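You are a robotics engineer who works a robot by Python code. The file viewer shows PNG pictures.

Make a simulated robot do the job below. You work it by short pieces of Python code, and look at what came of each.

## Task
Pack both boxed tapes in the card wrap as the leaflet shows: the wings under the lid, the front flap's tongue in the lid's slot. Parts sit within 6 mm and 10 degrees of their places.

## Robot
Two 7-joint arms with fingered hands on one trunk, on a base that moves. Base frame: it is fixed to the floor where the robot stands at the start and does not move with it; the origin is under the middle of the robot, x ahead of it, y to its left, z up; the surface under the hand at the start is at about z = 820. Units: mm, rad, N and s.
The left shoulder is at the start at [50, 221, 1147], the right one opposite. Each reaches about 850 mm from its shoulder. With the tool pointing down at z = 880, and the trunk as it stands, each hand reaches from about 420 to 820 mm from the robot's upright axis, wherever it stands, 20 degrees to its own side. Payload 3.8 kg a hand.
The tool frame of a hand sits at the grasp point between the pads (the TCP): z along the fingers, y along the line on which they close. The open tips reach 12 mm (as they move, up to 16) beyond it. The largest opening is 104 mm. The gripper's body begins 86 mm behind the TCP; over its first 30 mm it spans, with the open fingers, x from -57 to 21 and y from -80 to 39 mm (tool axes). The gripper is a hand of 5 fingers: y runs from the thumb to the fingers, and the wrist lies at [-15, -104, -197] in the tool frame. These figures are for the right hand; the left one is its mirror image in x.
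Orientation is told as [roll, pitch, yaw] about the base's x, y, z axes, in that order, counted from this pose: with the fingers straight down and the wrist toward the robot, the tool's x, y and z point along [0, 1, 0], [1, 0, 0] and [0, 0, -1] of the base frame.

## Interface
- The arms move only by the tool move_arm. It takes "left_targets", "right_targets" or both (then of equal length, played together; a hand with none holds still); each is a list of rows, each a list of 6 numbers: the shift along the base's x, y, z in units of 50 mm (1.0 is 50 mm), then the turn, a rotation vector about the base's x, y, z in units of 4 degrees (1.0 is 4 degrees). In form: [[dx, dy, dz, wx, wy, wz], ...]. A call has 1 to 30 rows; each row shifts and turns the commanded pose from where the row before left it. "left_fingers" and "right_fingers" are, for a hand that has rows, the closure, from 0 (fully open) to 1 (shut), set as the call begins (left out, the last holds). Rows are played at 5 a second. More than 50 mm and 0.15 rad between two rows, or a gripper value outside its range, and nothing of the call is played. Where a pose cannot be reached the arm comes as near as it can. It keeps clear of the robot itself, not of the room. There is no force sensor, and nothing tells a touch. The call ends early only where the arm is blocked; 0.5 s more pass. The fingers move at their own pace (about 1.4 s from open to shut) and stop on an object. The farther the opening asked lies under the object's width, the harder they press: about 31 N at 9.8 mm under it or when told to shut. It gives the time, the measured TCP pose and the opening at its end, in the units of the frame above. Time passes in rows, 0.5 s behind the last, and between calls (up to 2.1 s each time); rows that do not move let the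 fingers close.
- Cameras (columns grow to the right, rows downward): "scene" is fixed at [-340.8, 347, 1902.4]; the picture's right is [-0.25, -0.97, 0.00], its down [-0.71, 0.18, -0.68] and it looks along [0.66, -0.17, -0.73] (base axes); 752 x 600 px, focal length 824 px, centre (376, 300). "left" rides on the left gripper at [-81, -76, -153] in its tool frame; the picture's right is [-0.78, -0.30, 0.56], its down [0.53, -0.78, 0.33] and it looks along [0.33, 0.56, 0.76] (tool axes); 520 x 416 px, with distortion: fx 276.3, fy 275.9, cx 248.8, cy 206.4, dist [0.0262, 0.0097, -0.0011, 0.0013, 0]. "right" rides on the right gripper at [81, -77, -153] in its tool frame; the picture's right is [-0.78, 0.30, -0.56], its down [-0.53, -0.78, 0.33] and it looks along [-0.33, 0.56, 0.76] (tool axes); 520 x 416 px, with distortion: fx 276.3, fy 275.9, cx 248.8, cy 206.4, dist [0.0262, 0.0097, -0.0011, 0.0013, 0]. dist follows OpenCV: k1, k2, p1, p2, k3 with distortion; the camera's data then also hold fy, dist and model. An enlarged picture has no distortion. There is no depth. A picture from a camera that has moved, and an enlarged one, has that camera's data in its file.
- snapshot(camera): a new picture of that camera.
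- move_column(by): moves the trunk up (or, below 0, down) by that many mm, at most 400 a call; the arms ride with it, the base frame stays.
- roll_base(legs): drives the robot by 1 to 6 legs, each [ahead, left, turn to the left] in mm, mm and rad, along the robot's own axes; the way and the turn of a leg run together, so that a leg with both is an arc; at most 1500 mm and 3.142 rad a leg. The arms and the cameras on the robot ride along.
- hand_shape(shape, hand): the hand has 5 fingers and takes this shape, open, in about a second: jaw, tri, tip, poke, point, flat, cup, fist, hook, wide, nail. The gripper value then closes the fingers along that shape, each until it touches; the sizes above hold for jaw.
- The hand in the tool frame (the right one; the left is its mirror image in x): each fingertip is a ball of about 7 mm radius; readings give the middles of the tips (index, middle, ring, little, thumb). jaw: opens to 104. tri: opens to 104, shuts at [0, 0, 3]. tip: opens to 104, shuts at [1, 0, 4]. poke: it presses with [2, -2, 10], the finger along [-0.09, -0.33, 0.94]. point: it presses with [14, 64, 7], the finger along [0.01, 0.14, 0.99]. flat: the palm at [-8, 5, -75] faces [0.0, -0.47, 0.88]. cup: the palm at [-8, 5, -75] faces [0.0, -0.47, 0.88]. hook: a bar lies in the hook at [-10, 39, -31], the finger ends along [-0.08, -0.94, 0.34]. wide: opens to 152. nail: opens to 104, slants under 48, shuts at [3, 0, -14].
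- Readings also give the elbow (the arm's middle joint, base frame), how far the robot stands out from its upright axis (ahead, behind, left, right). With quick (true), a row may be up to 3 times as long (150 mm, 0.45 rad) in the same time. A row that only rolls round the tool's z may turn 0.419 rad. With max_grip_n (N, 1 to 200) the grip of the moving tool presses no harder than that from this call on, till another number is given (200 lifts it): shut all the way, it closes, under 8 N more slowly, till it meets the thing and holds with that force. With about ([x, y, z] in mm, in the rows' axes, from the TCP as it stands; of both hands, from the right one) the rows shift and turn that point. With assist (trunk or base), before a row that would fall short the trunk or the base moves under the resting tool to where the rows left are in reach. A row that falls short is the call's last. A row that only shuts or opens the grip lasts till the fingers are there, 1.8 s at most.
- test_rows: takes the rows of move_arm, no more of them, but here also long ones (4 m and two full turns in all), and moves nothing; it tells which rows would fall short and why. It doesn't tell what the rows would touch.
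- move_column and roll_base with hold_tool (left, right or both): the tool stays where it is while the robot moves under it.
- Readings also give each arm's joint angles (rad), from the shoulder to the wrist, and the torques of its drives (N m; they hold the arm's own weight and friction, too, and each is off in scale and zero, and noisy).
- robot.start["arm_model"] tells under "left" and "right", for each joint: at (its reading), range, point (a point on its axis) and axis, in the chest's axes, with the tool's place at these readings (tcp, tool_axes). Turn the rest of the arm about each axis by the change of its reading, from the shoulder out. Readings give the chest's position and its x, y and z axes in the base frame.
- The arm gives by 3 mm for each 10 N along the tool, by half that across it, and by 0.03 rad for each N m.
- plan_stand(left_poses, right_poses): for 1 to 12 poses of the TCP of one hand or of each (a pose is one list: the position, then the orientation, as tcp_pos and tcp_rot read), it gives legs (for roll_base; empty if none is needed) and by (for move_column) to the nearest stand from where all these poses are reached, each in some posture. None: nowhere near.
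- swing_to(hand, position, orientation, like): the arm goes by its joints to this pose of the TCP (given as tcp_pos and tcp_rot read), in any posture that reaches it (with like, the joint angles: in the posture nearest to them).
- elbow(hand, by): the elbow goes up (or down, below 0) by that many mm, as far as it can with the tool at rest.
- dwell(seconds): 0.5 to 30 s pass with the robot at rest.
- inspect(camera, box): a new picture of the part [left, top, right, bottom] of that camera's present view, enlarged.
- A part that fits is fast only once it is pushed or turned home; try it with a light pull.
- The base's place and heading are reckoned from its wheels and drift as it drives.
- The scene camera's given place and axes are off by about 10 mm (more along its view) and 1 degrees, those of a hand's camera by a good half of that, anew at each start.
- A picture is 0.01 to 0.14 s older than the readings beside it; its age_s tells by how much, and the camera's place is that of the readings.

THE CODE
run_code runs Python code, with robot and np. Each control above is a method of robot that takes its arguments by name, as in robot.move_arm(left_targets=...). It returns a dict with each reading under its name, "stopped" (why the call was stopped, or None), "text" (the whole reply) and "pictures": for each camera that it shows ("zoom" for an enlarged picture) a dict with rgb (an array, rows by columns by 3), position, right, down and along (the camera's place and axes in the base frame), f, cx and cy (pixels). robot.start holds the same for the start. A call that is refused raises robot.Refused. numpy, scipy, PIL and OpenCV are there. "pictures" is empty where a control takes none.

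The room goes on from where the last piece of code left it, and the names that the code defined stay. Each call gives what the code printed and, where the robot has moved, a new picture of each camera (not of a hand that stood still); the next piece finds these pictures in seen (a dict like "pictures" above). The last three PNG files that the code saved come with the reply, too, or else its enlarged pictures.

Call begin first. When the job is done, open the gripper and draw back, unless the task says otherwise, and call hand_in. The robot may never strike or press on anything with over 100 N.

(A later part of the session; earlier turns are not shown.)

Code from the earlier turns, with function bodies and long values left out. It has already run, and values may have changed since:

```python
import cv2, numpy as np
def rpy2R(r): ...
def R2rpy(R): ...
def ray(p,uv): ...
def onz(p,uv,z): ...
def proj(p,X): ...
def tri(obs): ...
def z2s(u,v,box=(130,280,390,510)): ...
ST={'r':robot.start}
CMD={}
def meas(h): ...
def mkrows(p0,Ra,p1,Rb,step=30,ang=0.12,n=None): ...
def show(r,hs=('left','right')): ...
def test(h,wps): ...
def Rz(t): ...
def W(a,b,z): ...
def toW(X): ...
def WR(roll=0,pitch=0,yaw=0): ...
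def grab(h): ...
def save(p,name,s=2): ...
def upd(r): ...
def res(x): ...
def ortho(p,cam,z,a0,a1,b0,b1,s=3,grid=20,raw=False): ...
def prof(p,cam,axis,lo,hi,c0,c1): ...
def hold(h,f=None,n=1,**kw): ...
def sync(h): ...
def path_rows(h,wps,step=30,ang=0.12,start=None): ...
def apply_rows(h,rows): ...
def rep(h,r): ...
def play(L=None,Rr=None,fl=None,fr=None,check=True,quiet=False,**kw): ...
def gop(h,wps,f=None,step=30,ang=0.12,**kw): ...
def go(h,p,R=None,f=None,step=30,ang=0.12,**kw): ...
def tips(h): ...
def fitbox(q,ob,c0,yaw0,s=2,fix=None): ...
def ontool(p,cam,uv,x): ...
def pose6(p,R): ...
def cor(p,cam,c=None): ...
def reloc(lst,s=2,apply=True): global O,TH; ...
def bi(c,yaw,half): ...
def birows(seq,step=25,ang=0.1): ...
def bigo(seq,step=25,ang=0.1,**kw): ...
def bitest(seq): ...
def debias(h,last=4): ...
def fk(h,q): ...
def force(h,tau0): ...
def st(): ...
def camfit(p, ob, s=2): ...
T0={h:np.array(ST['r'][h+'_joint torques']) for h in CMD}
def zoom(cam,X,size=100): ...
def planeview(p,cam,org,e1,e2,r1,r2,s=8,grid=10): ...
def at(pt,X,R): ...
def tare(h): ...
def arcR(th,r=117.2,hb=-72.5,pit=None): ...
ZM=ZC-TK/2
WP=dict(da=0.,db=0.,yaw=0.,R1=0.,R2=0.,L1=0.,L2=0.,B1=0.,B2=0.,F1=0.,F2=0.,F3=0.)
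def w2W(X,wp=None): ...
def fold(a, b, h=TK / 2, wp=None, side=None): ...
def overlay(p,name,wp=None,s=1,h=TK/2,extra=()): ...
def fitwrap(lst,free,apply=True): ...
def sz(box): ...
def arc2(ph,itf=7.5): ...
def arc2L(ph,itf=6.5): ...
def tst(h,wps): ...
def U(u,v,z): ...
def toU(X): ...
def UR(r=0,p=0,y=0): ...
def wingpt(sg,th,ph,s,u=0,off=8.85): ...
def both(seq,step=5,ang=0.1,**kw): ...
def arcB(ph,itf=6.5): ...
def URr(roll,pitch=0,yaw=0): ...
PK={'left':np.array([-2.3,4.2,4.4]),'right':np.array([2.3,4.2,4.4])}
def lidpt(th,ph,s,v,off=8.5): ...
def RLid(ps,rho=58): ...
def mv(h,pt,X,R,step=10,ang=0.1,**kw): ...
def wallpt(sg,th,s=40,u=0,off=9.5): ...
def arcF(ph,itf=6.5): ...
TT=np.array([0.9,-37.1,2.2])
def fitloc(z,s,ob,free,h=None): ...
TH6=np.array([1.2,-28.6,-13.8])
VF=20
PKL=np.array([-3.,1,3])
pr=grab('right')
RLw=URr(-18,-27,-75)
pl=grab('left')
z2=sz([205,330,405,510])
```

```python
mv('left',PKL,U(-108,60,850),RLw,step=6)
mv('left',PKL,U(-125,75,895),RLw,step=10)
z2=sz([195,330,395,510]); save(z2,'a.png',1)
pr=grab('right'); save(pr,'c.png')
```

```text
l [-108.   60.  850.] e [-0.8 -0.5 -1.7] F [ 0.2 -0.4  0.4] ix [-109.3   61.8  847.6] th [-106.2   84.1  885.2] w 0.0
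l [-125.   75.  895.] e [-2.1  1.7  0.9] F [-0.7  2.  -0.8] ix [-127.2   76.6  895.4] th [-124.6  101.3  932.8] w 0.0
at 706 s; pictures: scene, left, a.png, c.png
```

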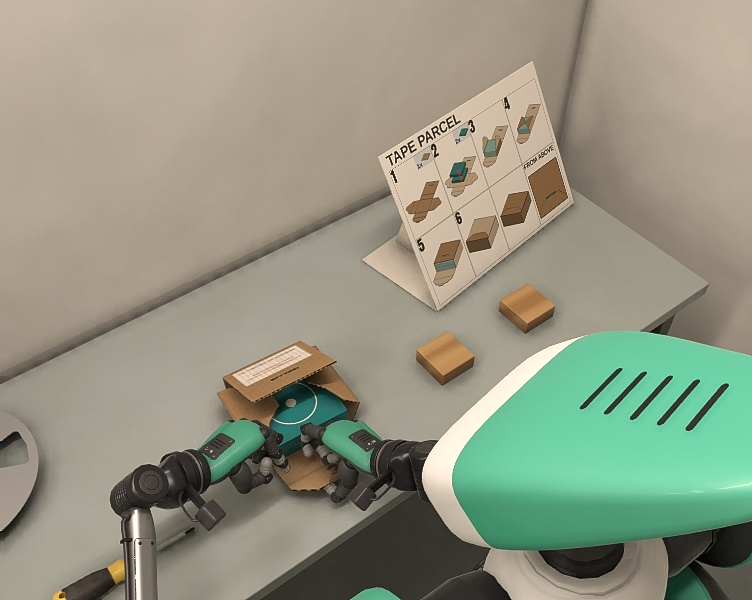

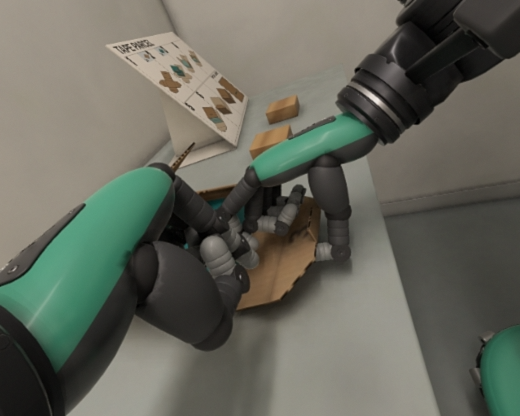

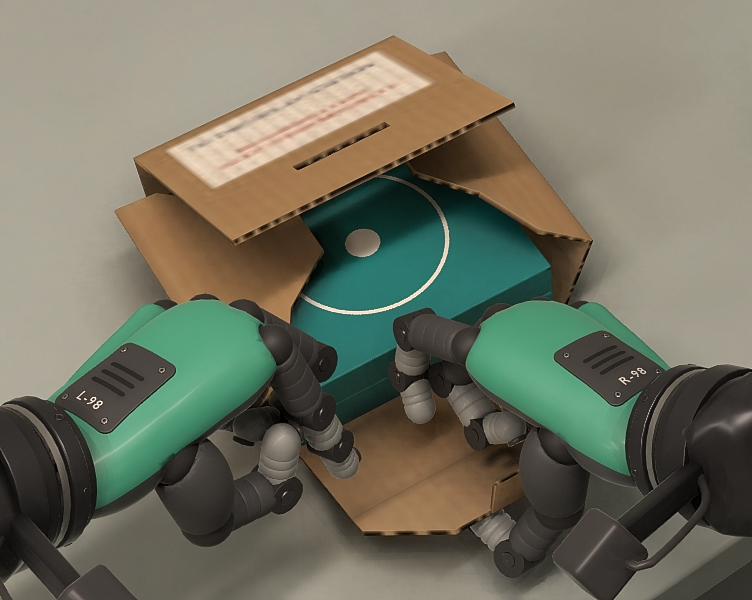

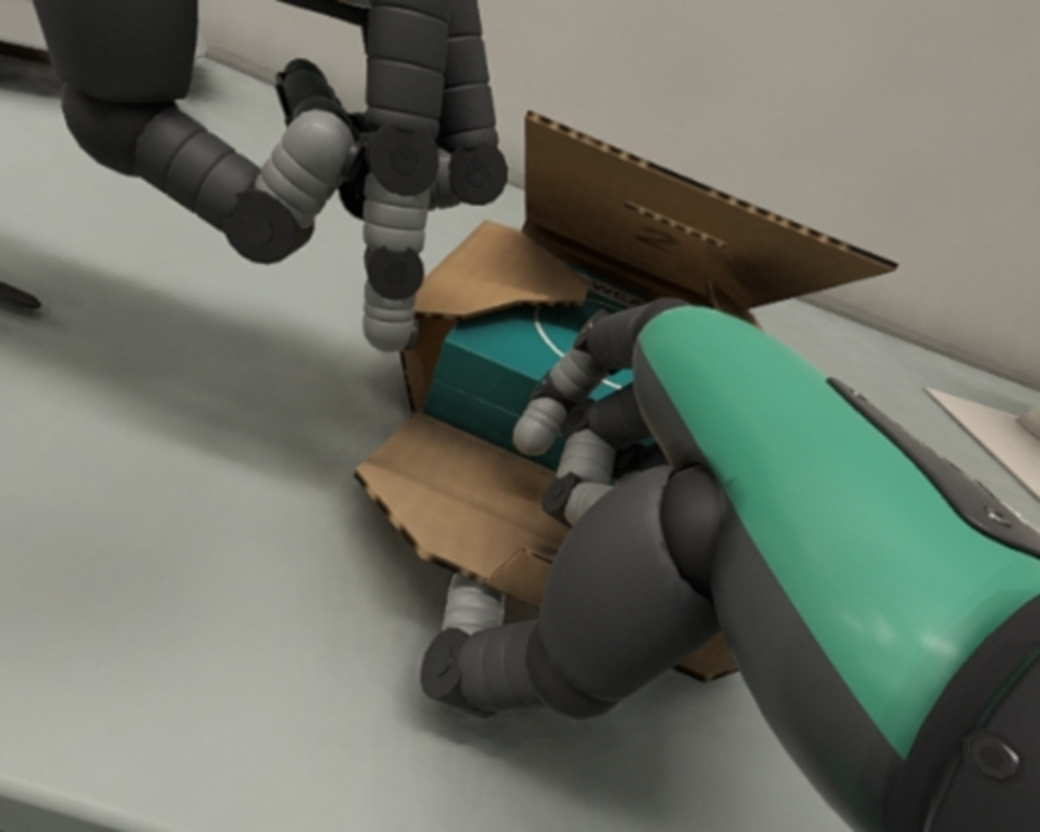

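```python
WP.update(F1=13,F2=10,L1=68,L2=90,B1=71,B2=76)
fitwrap([(z2,1,{'wR_f-':(592,239),'wL_cF-':(114,210),'wR_cF-':(444,51),'f_d':(362,531),'f_c':(455,530),'wL_c-':(324,250),'wL_d-':(290,311),'lidL-':(234,240),'lidR-':(513,102),'l_cL-':(133,158),'l_cR-':(395,36),'bNR':(567,304)}),
 (pr,2,{'bNL':(416,415),'wL_cF-':(487,221),'f_d':(359,471),'f_c':(421,553),'lidL':(527,120),'lidR':(893,268),'f_a':(706,679)})],
 ['da','db','yaw','F1','F2','L1','L2','B1','B2','R1'])
overlay(pr,'c.png',s=2)
RLw=URr(-30,-25,-28)
tst('left',[at(PKL,U(-120,75,895),RLw),at(PKL,U(-107,60,826),RLw)])
for h,pt,X,R in [('left',PKL,U(-107,60,830),RLw),('right',TH6,U(-156,25,841),UR(30,-20,0)),('right',TH6,U(-114,25,853),UR(30,-20,0))]:
    p,R=at(pt,X,R); print(h,toU(toW(p+R@np.array([-81 if h=='left' else 81,-76,-153]))).round())
```

```text
{'da': -27.8, 'db': -34.5, 'yaw': -4.7, 'F1': -3.4, 'F2': 42.9, 'L1': 65.1, 'L2': 111.9, 'B1': 73.4, 'B2': 76.4, 'R1': 71.4} res mm [-1.  -0.2 -0.7 -2.6  0.6 -1.6  0.1  7.3 -4.1  0.6 -0.4  1.2 -0.4 -1.7  0.2 -1.1  1.7  0.5  1.6 -2.6  1.1 -1.3 -2.3  1.7 -0.1 -4.4 -0.9 -0.6 -3.6  8.6 -0.9
 -1.9 -1.5 -1.9 -0.9  0.6 11.7 -3.7]
every row is in reach
left [-233.  112.  963.]
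right [-255.   25.  976.]
right [-213.   25.  988.]
at 706 s; pictures: scene, c.png
```

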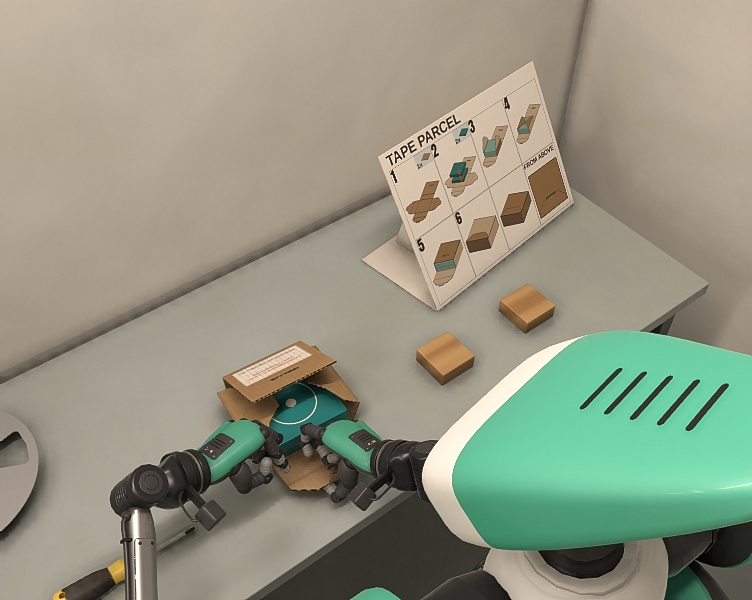

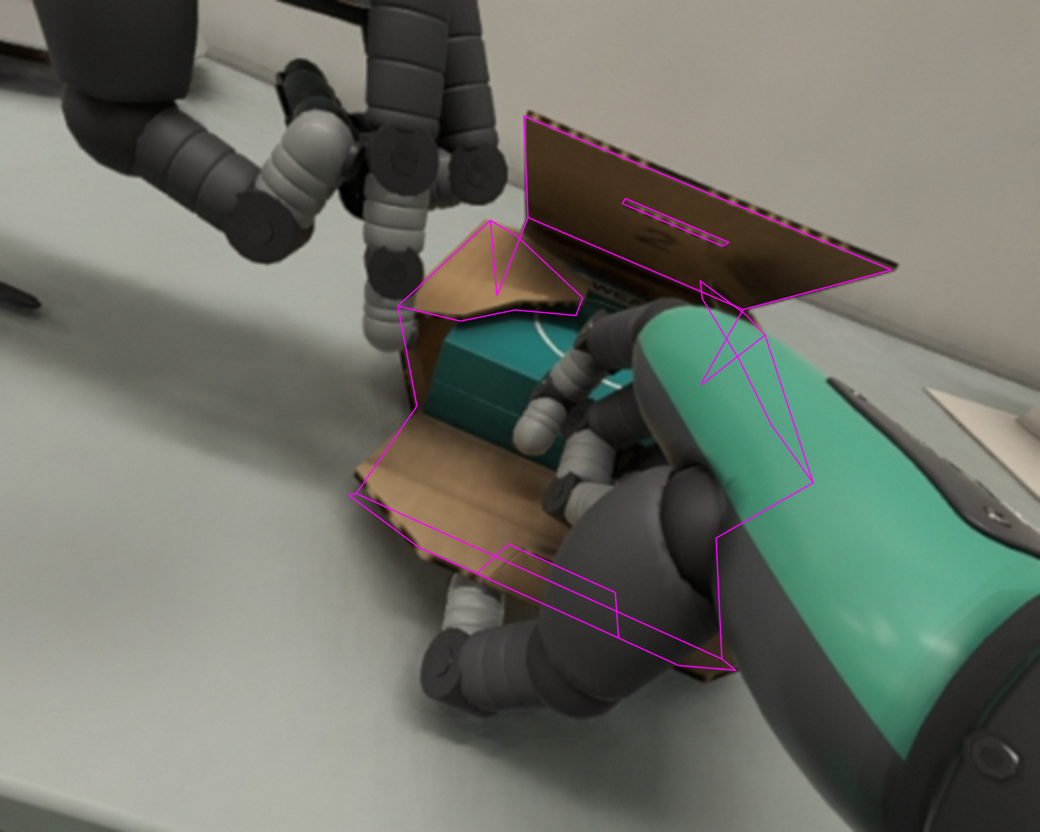

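```python
WP.update(da=-29,db=-30,yaw=-3,F1=13,F2=10)
mv('left',PKL,U(-125,115,900),RLw,step=12,ang=0.1)
z2=sz([205,330,405,510]); save(z2,'a.png',1)
pr=grab('right'); save(pr,'c.png')
pl=grab('left'); save(pl,'b.png')
```

```text
l [-125.  115.  900.] e [ 1.8  1.7 -0.7] F [-10.2  10.    0.1] ix [-123.4  116.6  898.8] th [-134.   142.2  934.2] w 0.0
at 708 s; pictures: scene, left, a.png, c.png, b.png
```

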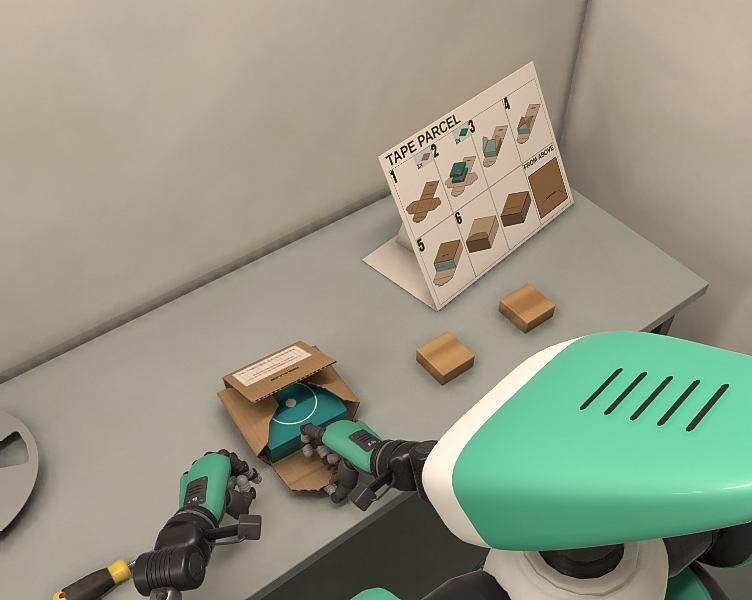

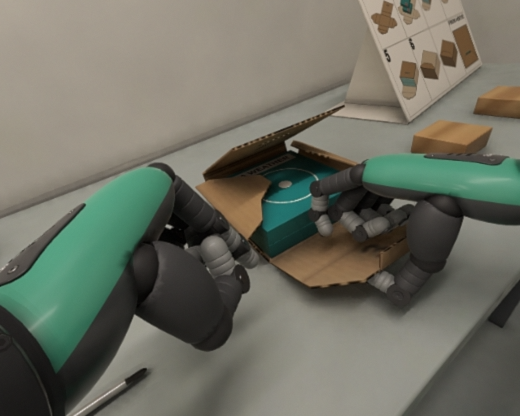

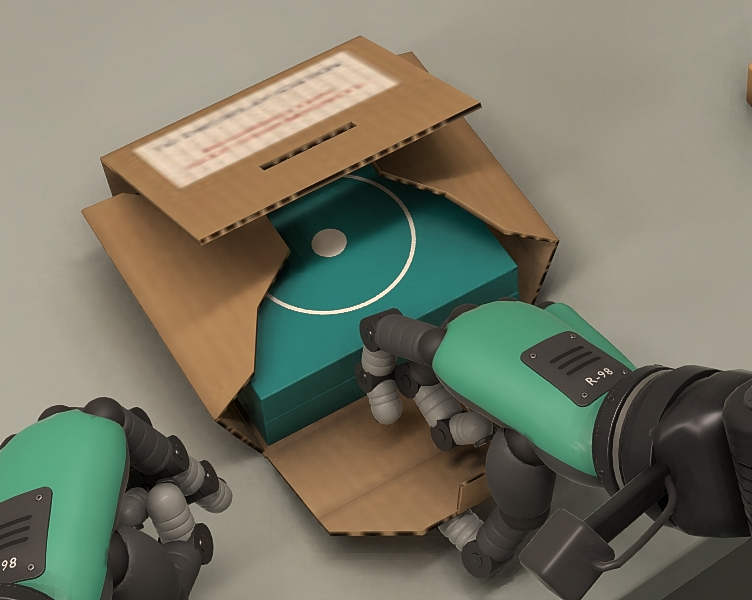

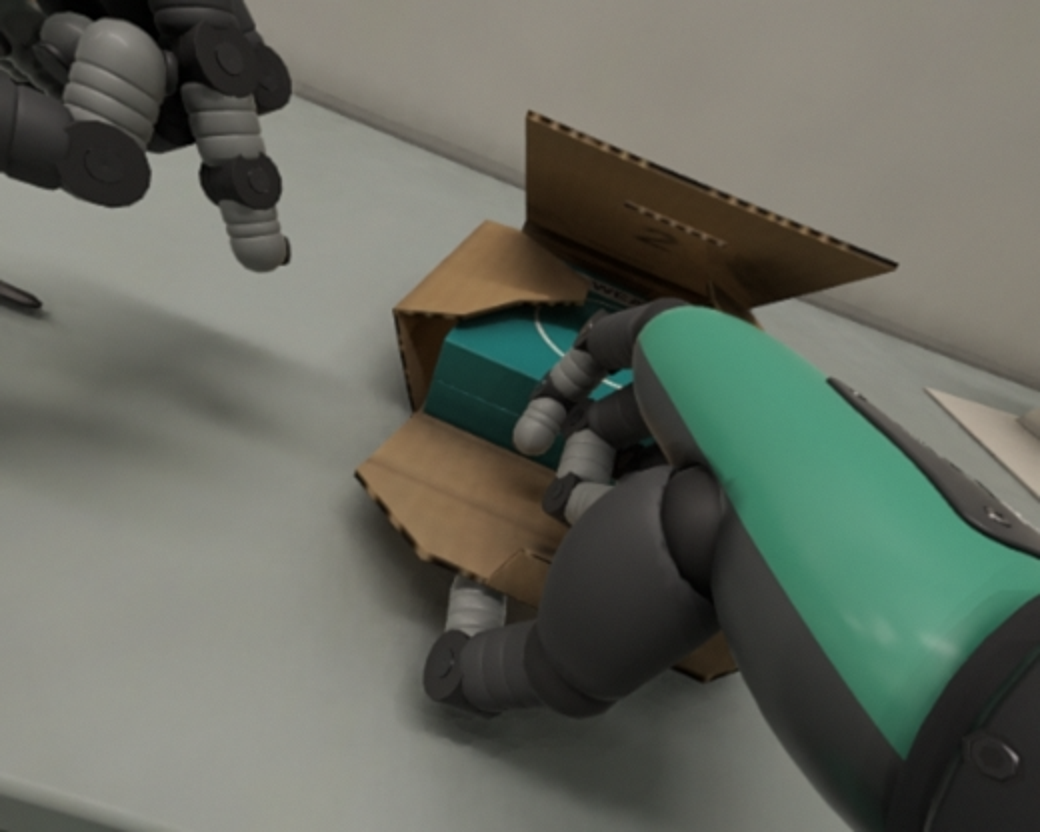

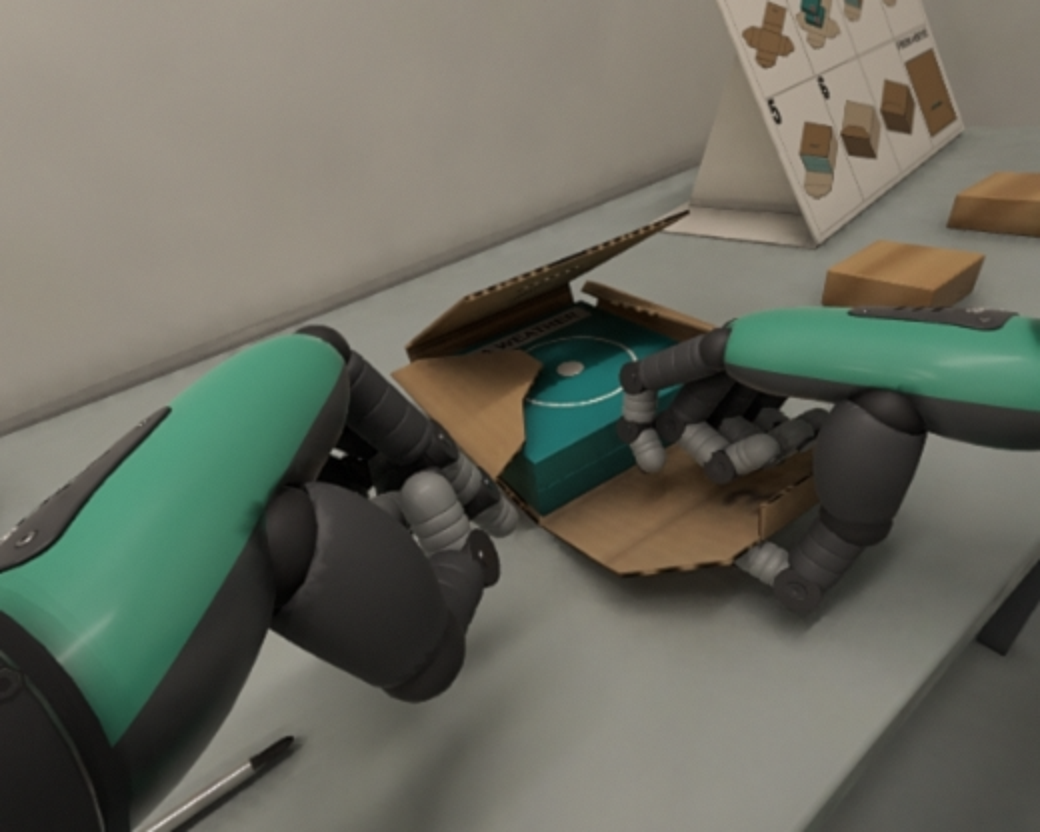

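```python
WP.update(L1=66,L2=95,B1=71,B2=76)
fitwrap([(z2,1,{'bNL':(266,453),'wL_f-':(214,420),'wR_f-':(559,239),'wL_cF-':(81,210),'wR_cF-':(411,51),'f_d':(329,531),'f_c':(422,530),'wL_c-':(290,251),'wL_d-':(257,311),'lidL-':(200,240),'lidR-':(480,102),'l_cL-':(100,158),'l_cR-':(362,36),'bNR':(534,304)}),
 (pr,2,{'bNL':(416,414),'wL_f-':(394,310),'wL_cF-':(487,221),'f_d':(359,471),'f_c':(421,553),'lidL':(527,120),'lidR':(893,268),'f_b':(706,679)}),
 (pl,2,{'bNL':(541,521),'wL_cF-':(392,373),'wL_c-':(541,365),'f_d':(621,571),'lidR-':(688,211),'l_cL-':(406,348)})],
 ['da','db','yaw','F1','F2','L1','L2','B1','B2','R1'])
overlay(pr,'c.png',s=2); overlay(z2,'a.png')
x=fitbox(cor(z2,'scene'),{'NL':(261,399),'NR':(517,266),'c':(329,243)},[-28,-30,860.9],0,1,fix=860.9); print(toU(x[:3]))
print([toU(t).round(1) for t in tips('right')[[0,4]]])
```

```text
{'da': -29.9, 'db': -34.1, 'yaw': -3.9, 'F1': 17.2, 'F2': 3.9, 'L1': 65.5, 'L2': 107.6, 'B1': 70.2, 'B2': 79.4, 'R1': 71.3} res mm [-0.2 -1.6  0.8  0.3  0.   0.2 -0.1  0.1 -0.1 -0.5  1.7  0.1  0.9  1.   0.5 -0.3  0.7 -1.5  0.8 -0.6  0.9 -0.4  0.4 -1.  -1.1 -1.  -1.3  2.2 -0.5 -2.1 -1.4
 -0.4 -2.5 -0.3 -0.5 -0.7  0.3 -0.6 -1.4 -1.2 -1.7  0.5 -1.3 -1.3  0.6 -1.3  0.4  0.5  2.2 -0.1  1.4 -0.4  1.2 -1.1  0.9 -1.6]
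box [-27.25 -34.84 860.9 ] [-0.    0.   -3.99] res [ 0.13 -0.   -0.03  0.15 -0.11 -0.15  0.   -0.02  0.03]
[ -0.68   2.07 860.9 ]
[array([-104.4,   26.3,  862.1]), array([-159.2,   26.1,  844.3])]
at 708 s; pictures: c.png, a.png
```

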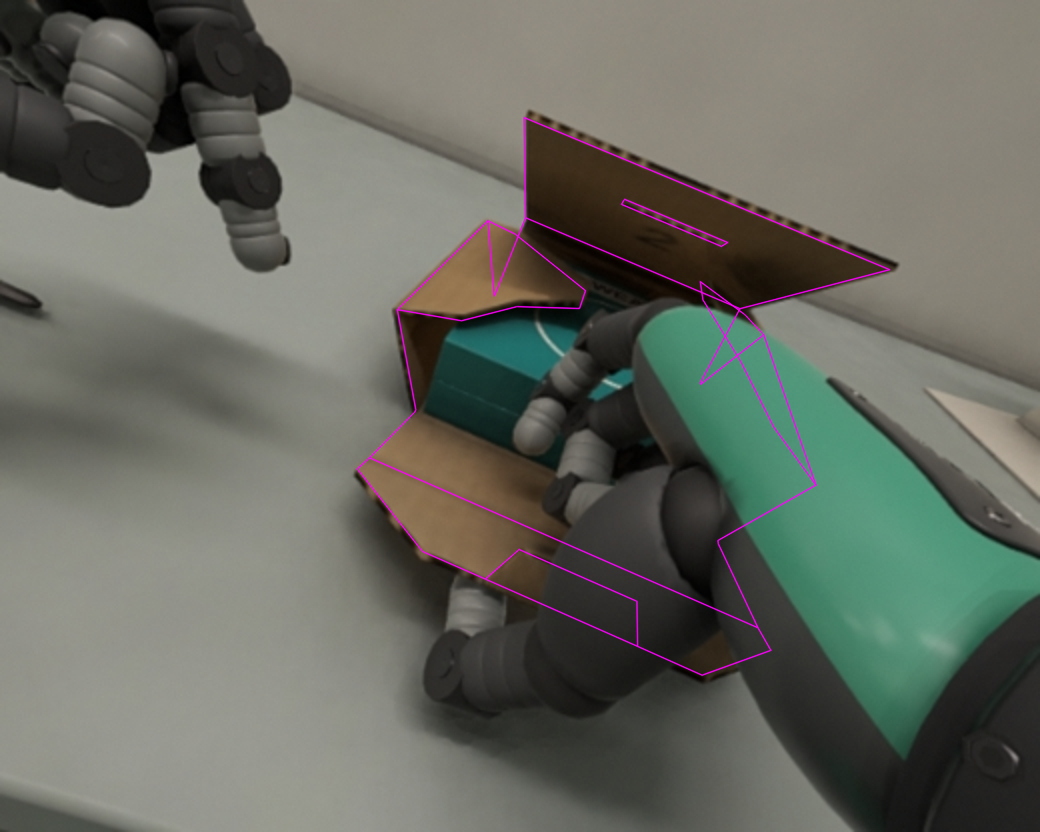

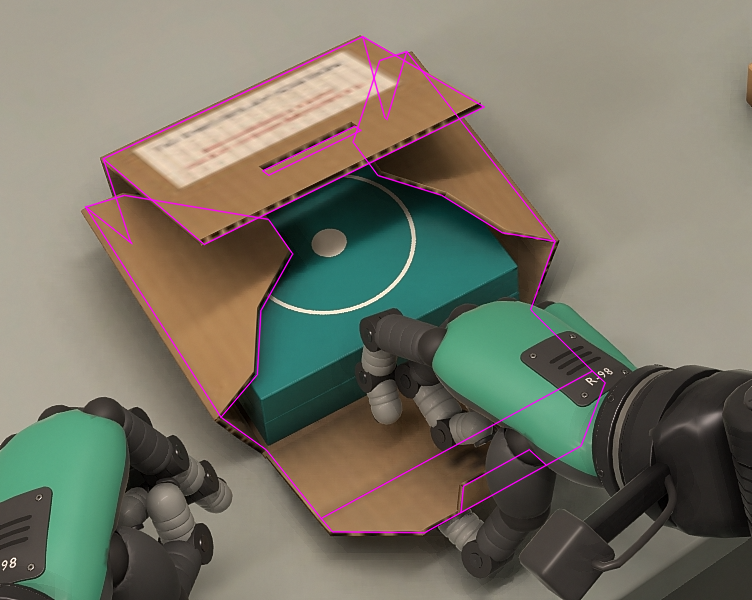

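```python
mv('right',TH6,U(-157,25,841),UR(30,-20,0),step=3,ang=0.05)
mv('left',PKL,U(-112,75,875),RLw,step=10)
mv('left',PKL,U(-109,60,852),RLw,step=6); tare('left'); tare('right'); debias('left',2)
mv('left',PKL,U(-109,60,842),RLw,step=3)
mv('left',PKL,U(-109,60,835),RLw,step=3)
z2=sz([205,330,405,510]); save(z2,'a.png',1)
pr=grab('right'); save(pr,'c.png')
pl=grab('left'); save(pl,'b.png')
```

```text
r [-157.   25.  841.] e [0.5 0.1 3. ] F [-3.5 -3.2  1. ] ix [-102.9   25.1  863.1] th [-157.4   24.1  844.9] w 41.7
l [-112.   75.  875.] e [-0.4  0.5 -1.4] F [-10.1   7.5   0.9] ix [-112.5   75.3  873.1] th [-123.5  100.8  908.5] w 0.0
l [-109.   60.  852.] e [-1.   1.1 -0.7] F [-8.1  4.8  0.6] ix [-110.1   60.8  850.8] th [-121.1   86.3  886.2] w 0.0
l [-109.   60.  842.] e [-0.4 -0.1  0.2] F [-1.5  0.5 -1.3] ix [-109.4   59.7  841.7] th [-120.4   85.2  877.1] w 0.0
l [-109.   60.  835.] e [0.5 1.1 3.9] F [ 0.1 -0.4 -7.6] ix [-110.1   61.8  838.5] th [-119.8   86.2  873.9] w 0.0
at 715 s; pictures: scene, right, left, a.png, c.png, b.png
```

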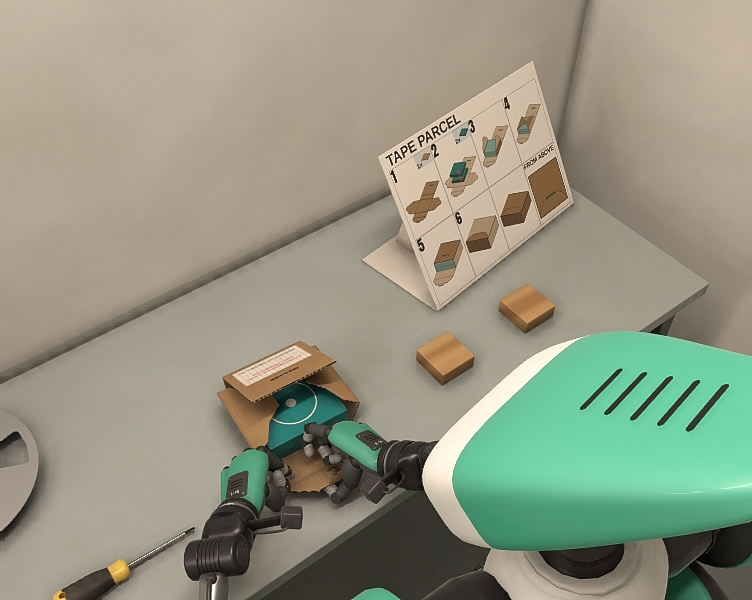

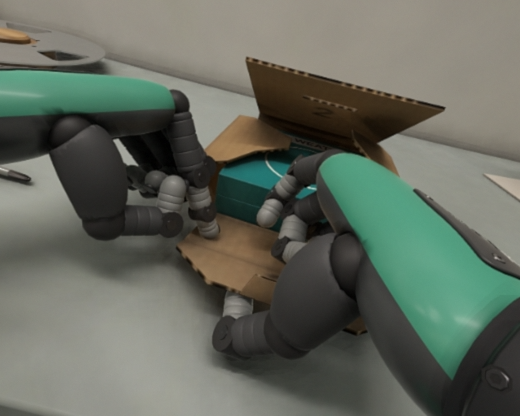

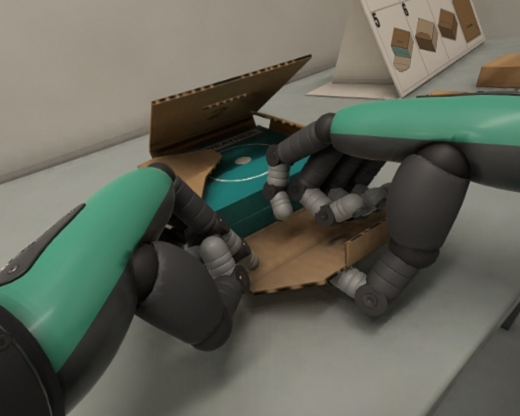

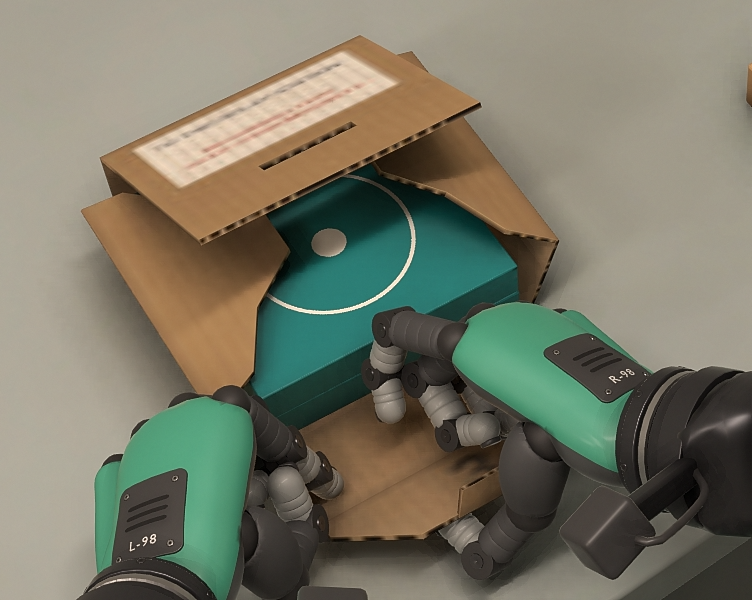

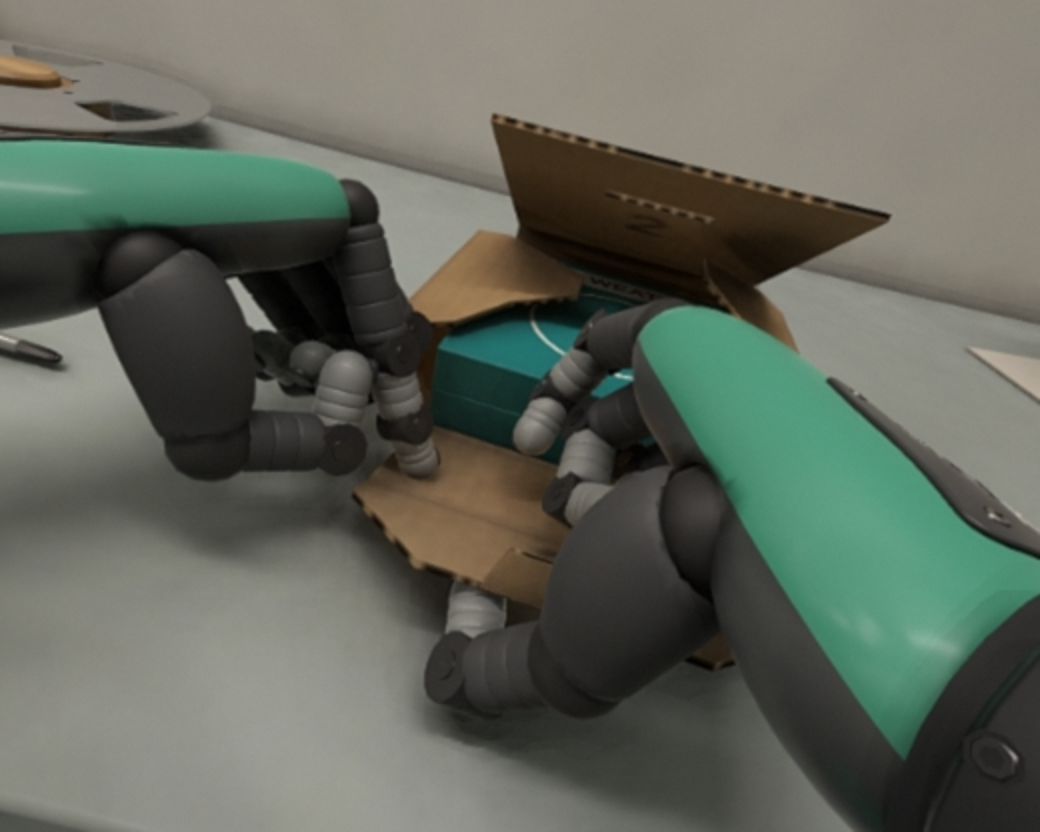

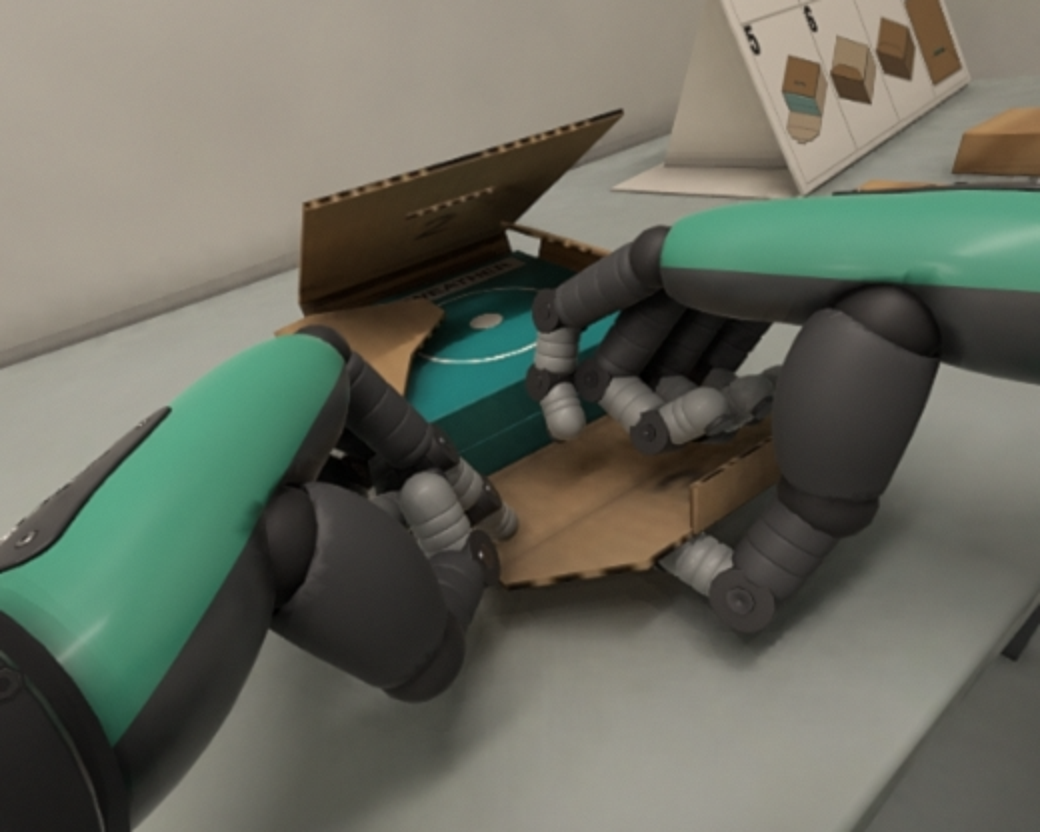

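```python
mv('right',TH6,U(-157,25,838),UR(22,-20,0),step=3,ang=0.05)
mv('left',PKL,U(-109,59,827),RLw,step=3)
mv('left',PKL,U(-109,58,821),RLw,step=3)
def flappt(th,ph,s,v,off=8.6):
    t=np.radians(th); ps=np.radians(th+ph)
    return U(-(70.75+55.1*np.cos(t)+s*np.cos(ps)+off*np.sin(ps)),v,ZM+55.1*np.sin(t)+s*np.sin(ps)-off*np.cos(ps))
for ph in (48,60,72):
    mv('right',TH6,flappt(0,ph,34,25),UR(22,-20,0),step=3)
WP.update(F1=0,F2=68)
z2=sz([205,330,405,510]); overlay(z2,'a.png')
pr=grab('right'); save(pr,'c.png')
pl=grab('left'); overlay(pl,'b.png',s=2)
print(force('left',T0['left']),toU(tips('left')[0]))
```

```text
r [-157.   25.  838.] e [-1.4 -1.3  1.9] F [1.9 0.9 0.9] ix [-104.8   23.6  859.1] th [-158.1   24.9  841.5] w 42.0
l [-109.   59.  827.] e [1.1 2.  8.2] F [  2.   -3.9 -15.6] ix [-108.5   62.3  834.1] th [-119.5   86.2  870. ] w 0.0
l [-109.   58.  821.] e [ 0.4  1.7 11.9] F [  4.1  -7.7 -21.8] ix [-110.1   60.7  831.1] th [-120.4   84.9  867.6] w 0.0
r [-155.    25.   840.7] e [ 0.  -1.3  0.9] F [1.2 1.9 5. ] ix [-101.4   23.7  860.8] th [-156.3   25.5  843.3] w 42.1
r [-150.3   25.   846.3] e [-0.2 -1.3  0.4] F [2.3 2.2 3.6] ix [-97.   23.8 865.9] th [-151.8   25.5  848.3] w 42.1
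r [-144.5   25.   850.8] e [-0.8 -1.8  1. ] F [3.  0.6 3.1] ix [-91.7  23.2 871.1] th [-147.4   24.7  853.1] w 42.3
[ -0.57  -2.97 -16.41] [-104.3    57.64  829.2 ]
at 721 s; pictures: scene, right, left, a.png, c.png, b.png
```

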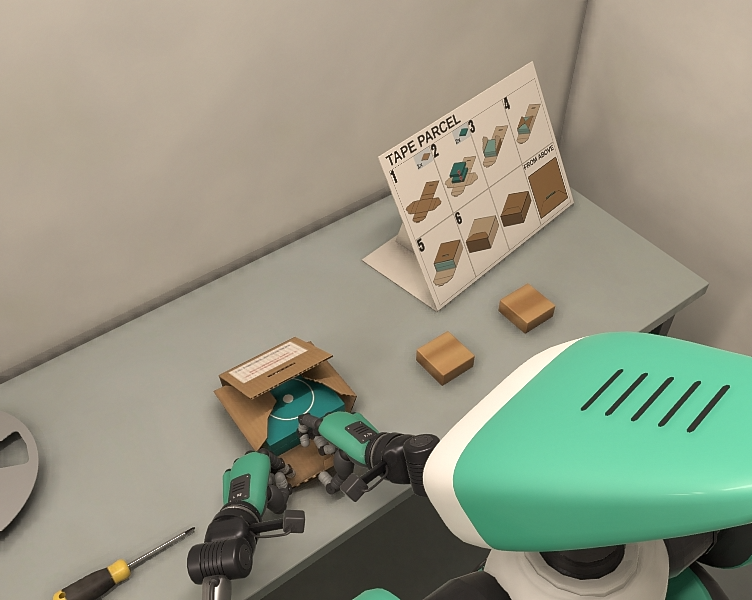

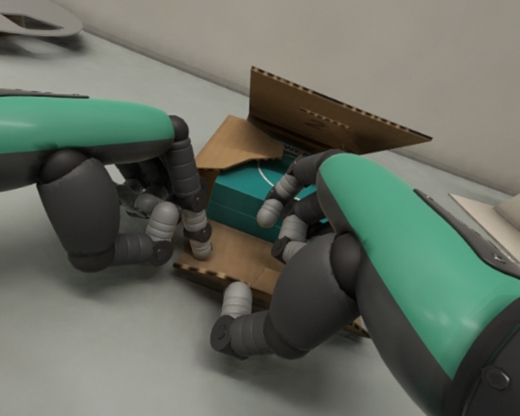

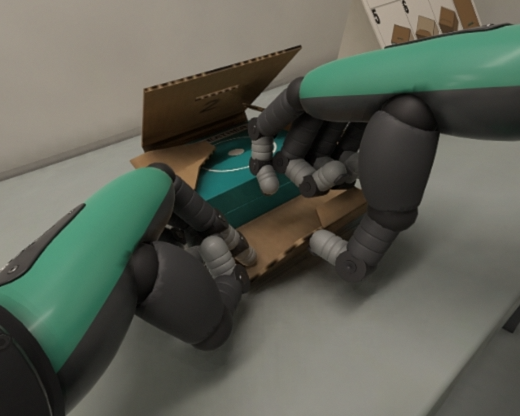

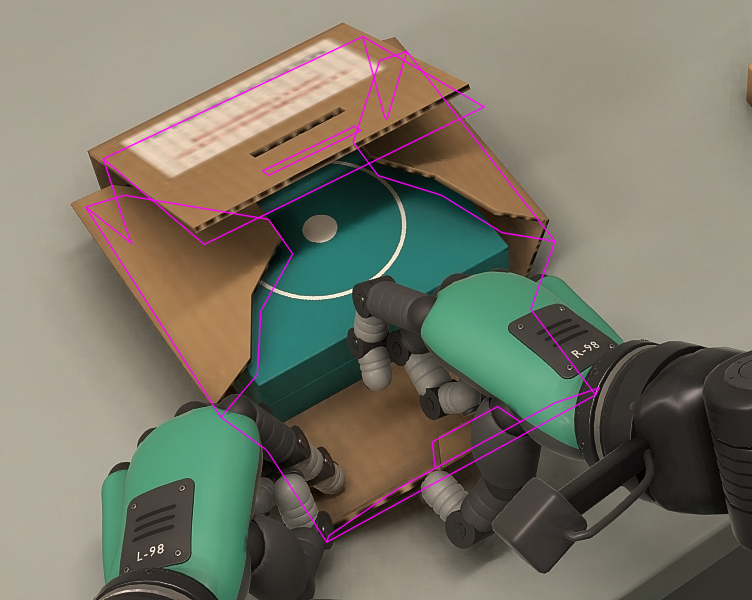

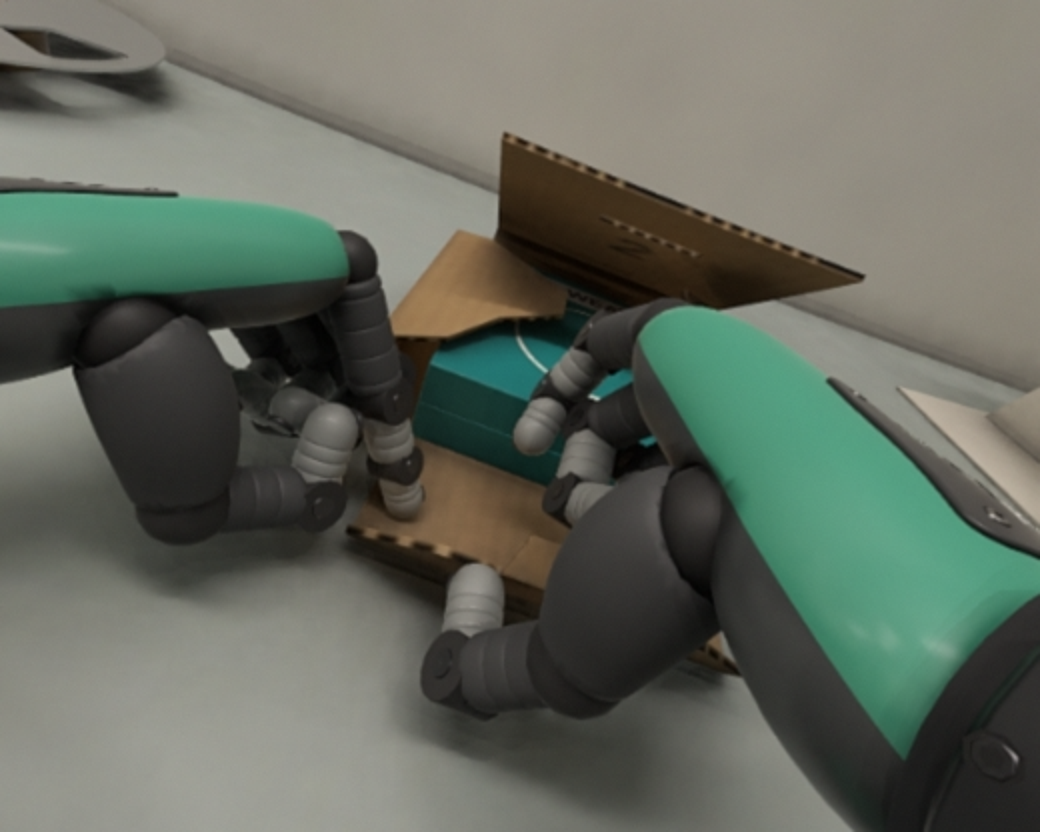

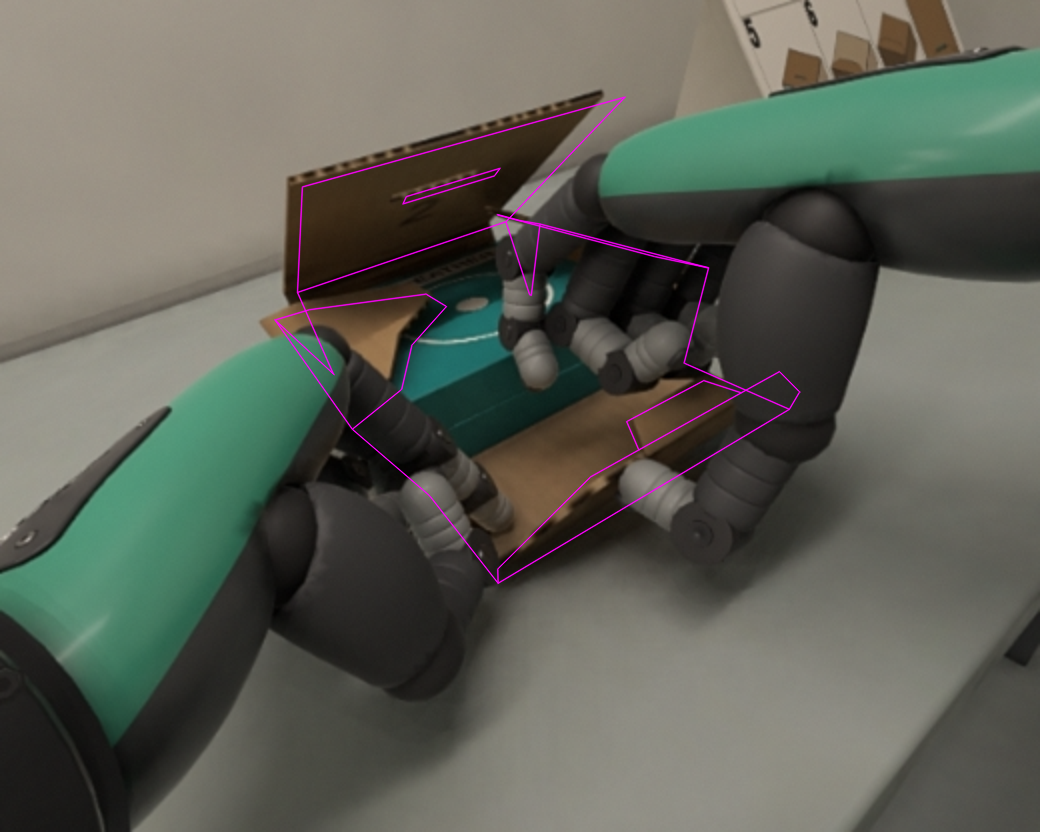

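```python
WP.update(F2=52)
fitwrap([(z2,1,{'wR_f-':(549,221),'wL_cF-':(71,202),'wR_cF-':(396,37),'lidL-':(194,227),'lidR-':(468,84),'l_cL-':(88,151),'l_cR-':(344,22),'t_c-':(443,440)}),
 (pr,2,{'wL_cF-':(459,231),'f_d':(352,527),'f_c':(455,549),'lidL':(504,139),'lidR':(857,278)}),
 (pl,2,{'wL_cF-':(260,322),'lidR':(602,96),'lidL':(289,184)})],
 ['da','db','yaw','F1','F2'])
overlay(pr,'c.png',s=2); overlay(pl,'b.png',s=2)
print([toU(t).round(1) for t in tips('right')[[0,4]]],toU(tips('left')[0]),toU(toW(CMD['left'][0]+CMD['left'][1]@PKL)))
```

```text
{'da': -19.9, 'db': -33.8, 'yaw': -2.1, 'F1': 1.7, 'F2': 52.7} res mm [-1.2 -0.6 -1.4  0.6 -1.9 -0.4 -0.1 -0.3 -0.  -0.2 -0.8 -1.1 -1.5 -0.2 -1.2 -0.9 -1.2  1.6  0.1 -1.1 -3.2  0.7 -1.   2.2  0.7  3.5  1.6 -0.4  1.9  0.8  3.2
  0. ]
[array([-101. ,   25.5,  871.1]), array([-156.5,   28.8,  853.1])] [-112.44   60.31  829.2 ] [-117.12   60.82  821.  ]
at 721 s; pictures: c.png, b.png
```

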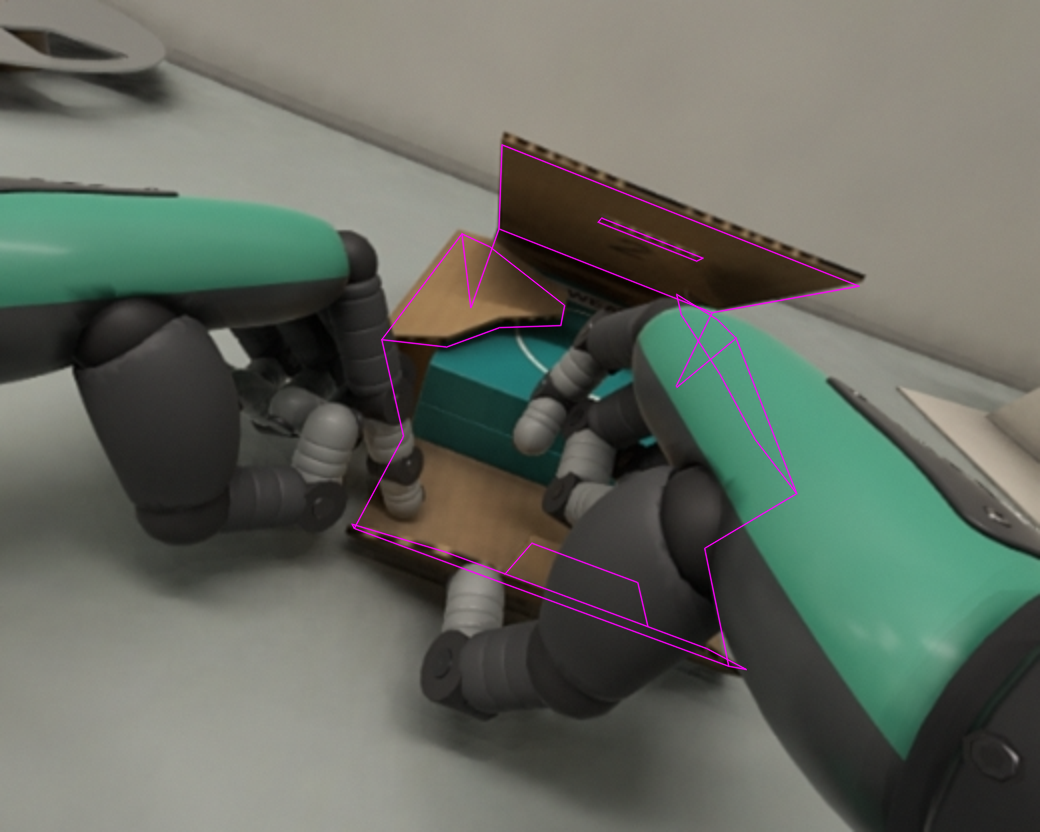

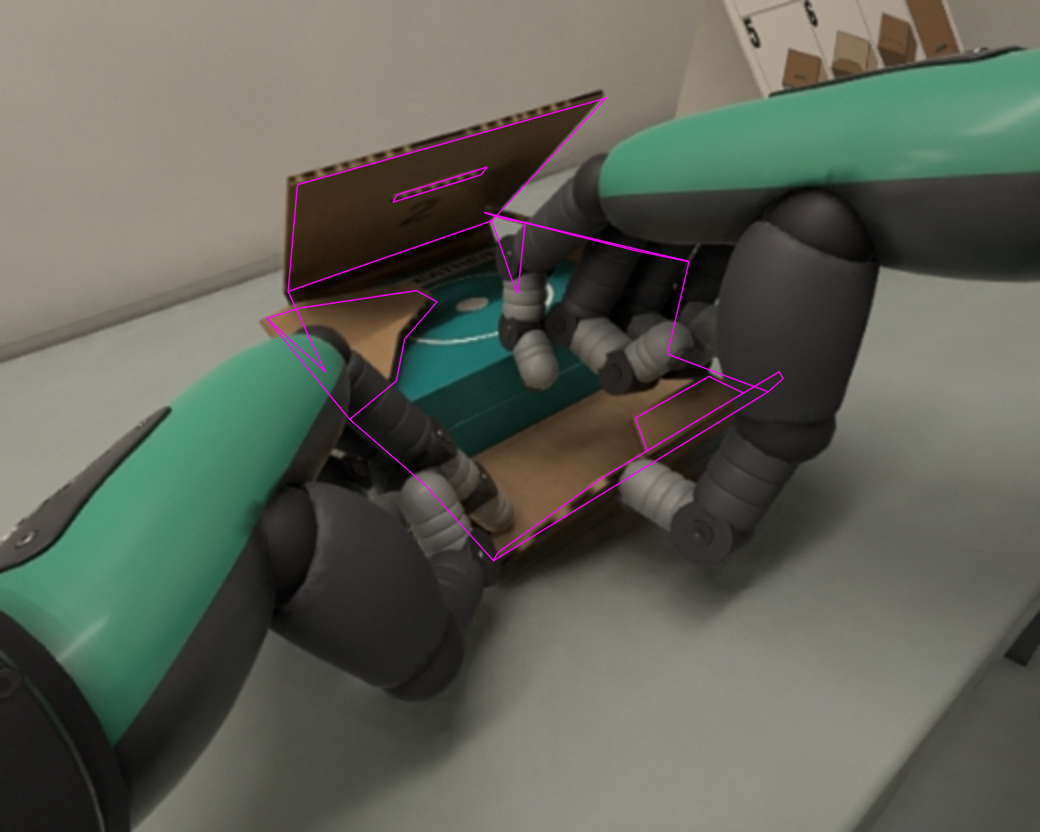

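```python
mv('left',PKL,U(-113,61,815),RLw,step=2)
for ph,s in ((54,37),(62,33),(74,32),(86,32)):
    mv('right',TH6,flappt(0,ph,s,27),UR(22,-20,0),step=3)
WP.update(F1=0,F2=84)
z2=sz([205,330,405,510]); overlay(z2,'a.png')
pr=grab('right'); overlay(pr,'c.png',s=2)
pl=grab('left'); overlay(pl,'b.png',s=2)
print(force('left',T0['left']),toU(tips('left')[0]))
```

```text
l [-113.   61.  815.] e [ 2.3 -1.3 16. ] F [ -1.4   0.3 -25.4] ix [-110.9   61.1  830. ] th [-121.7   85.5  865.5] w 0.0
r [-154.6   27.   846. ] e [-0.1 -1.   1.3] F [ 4.6  0.5 -0.9] ix [-101.2   25.9  866.6] th [-155.5   28.3  849.9] w 41.9
r [-148.9   27.   846.2] e [-1.5 -1.4  1.2] F [ 5.5  0.3 -1.4] ix [-96.9  25.5 866.6] th [-151.5   27.1  848.9] w 42.4
r [-142.9   27.   849.5] e [-2.2 -1.7  2.3] F [6.5 1.3 0.8] ix [-91.6  25.2 871. ] th [-146.2   26.8  853.2] w 42.4
r [-136.7   27.   852.5] e [-3.7 -1.4  0.7] F [7.6 0.8 1.9] ix [-86.7  25.4 872.3] th [-141.4   27.3  855.2] w 42.2
[ -3.94   1.4  -24.9 ] [-111.82   60.77  830.18]
at 726 s; pictures: scene, right, left, a.png, c.png, b.png
```

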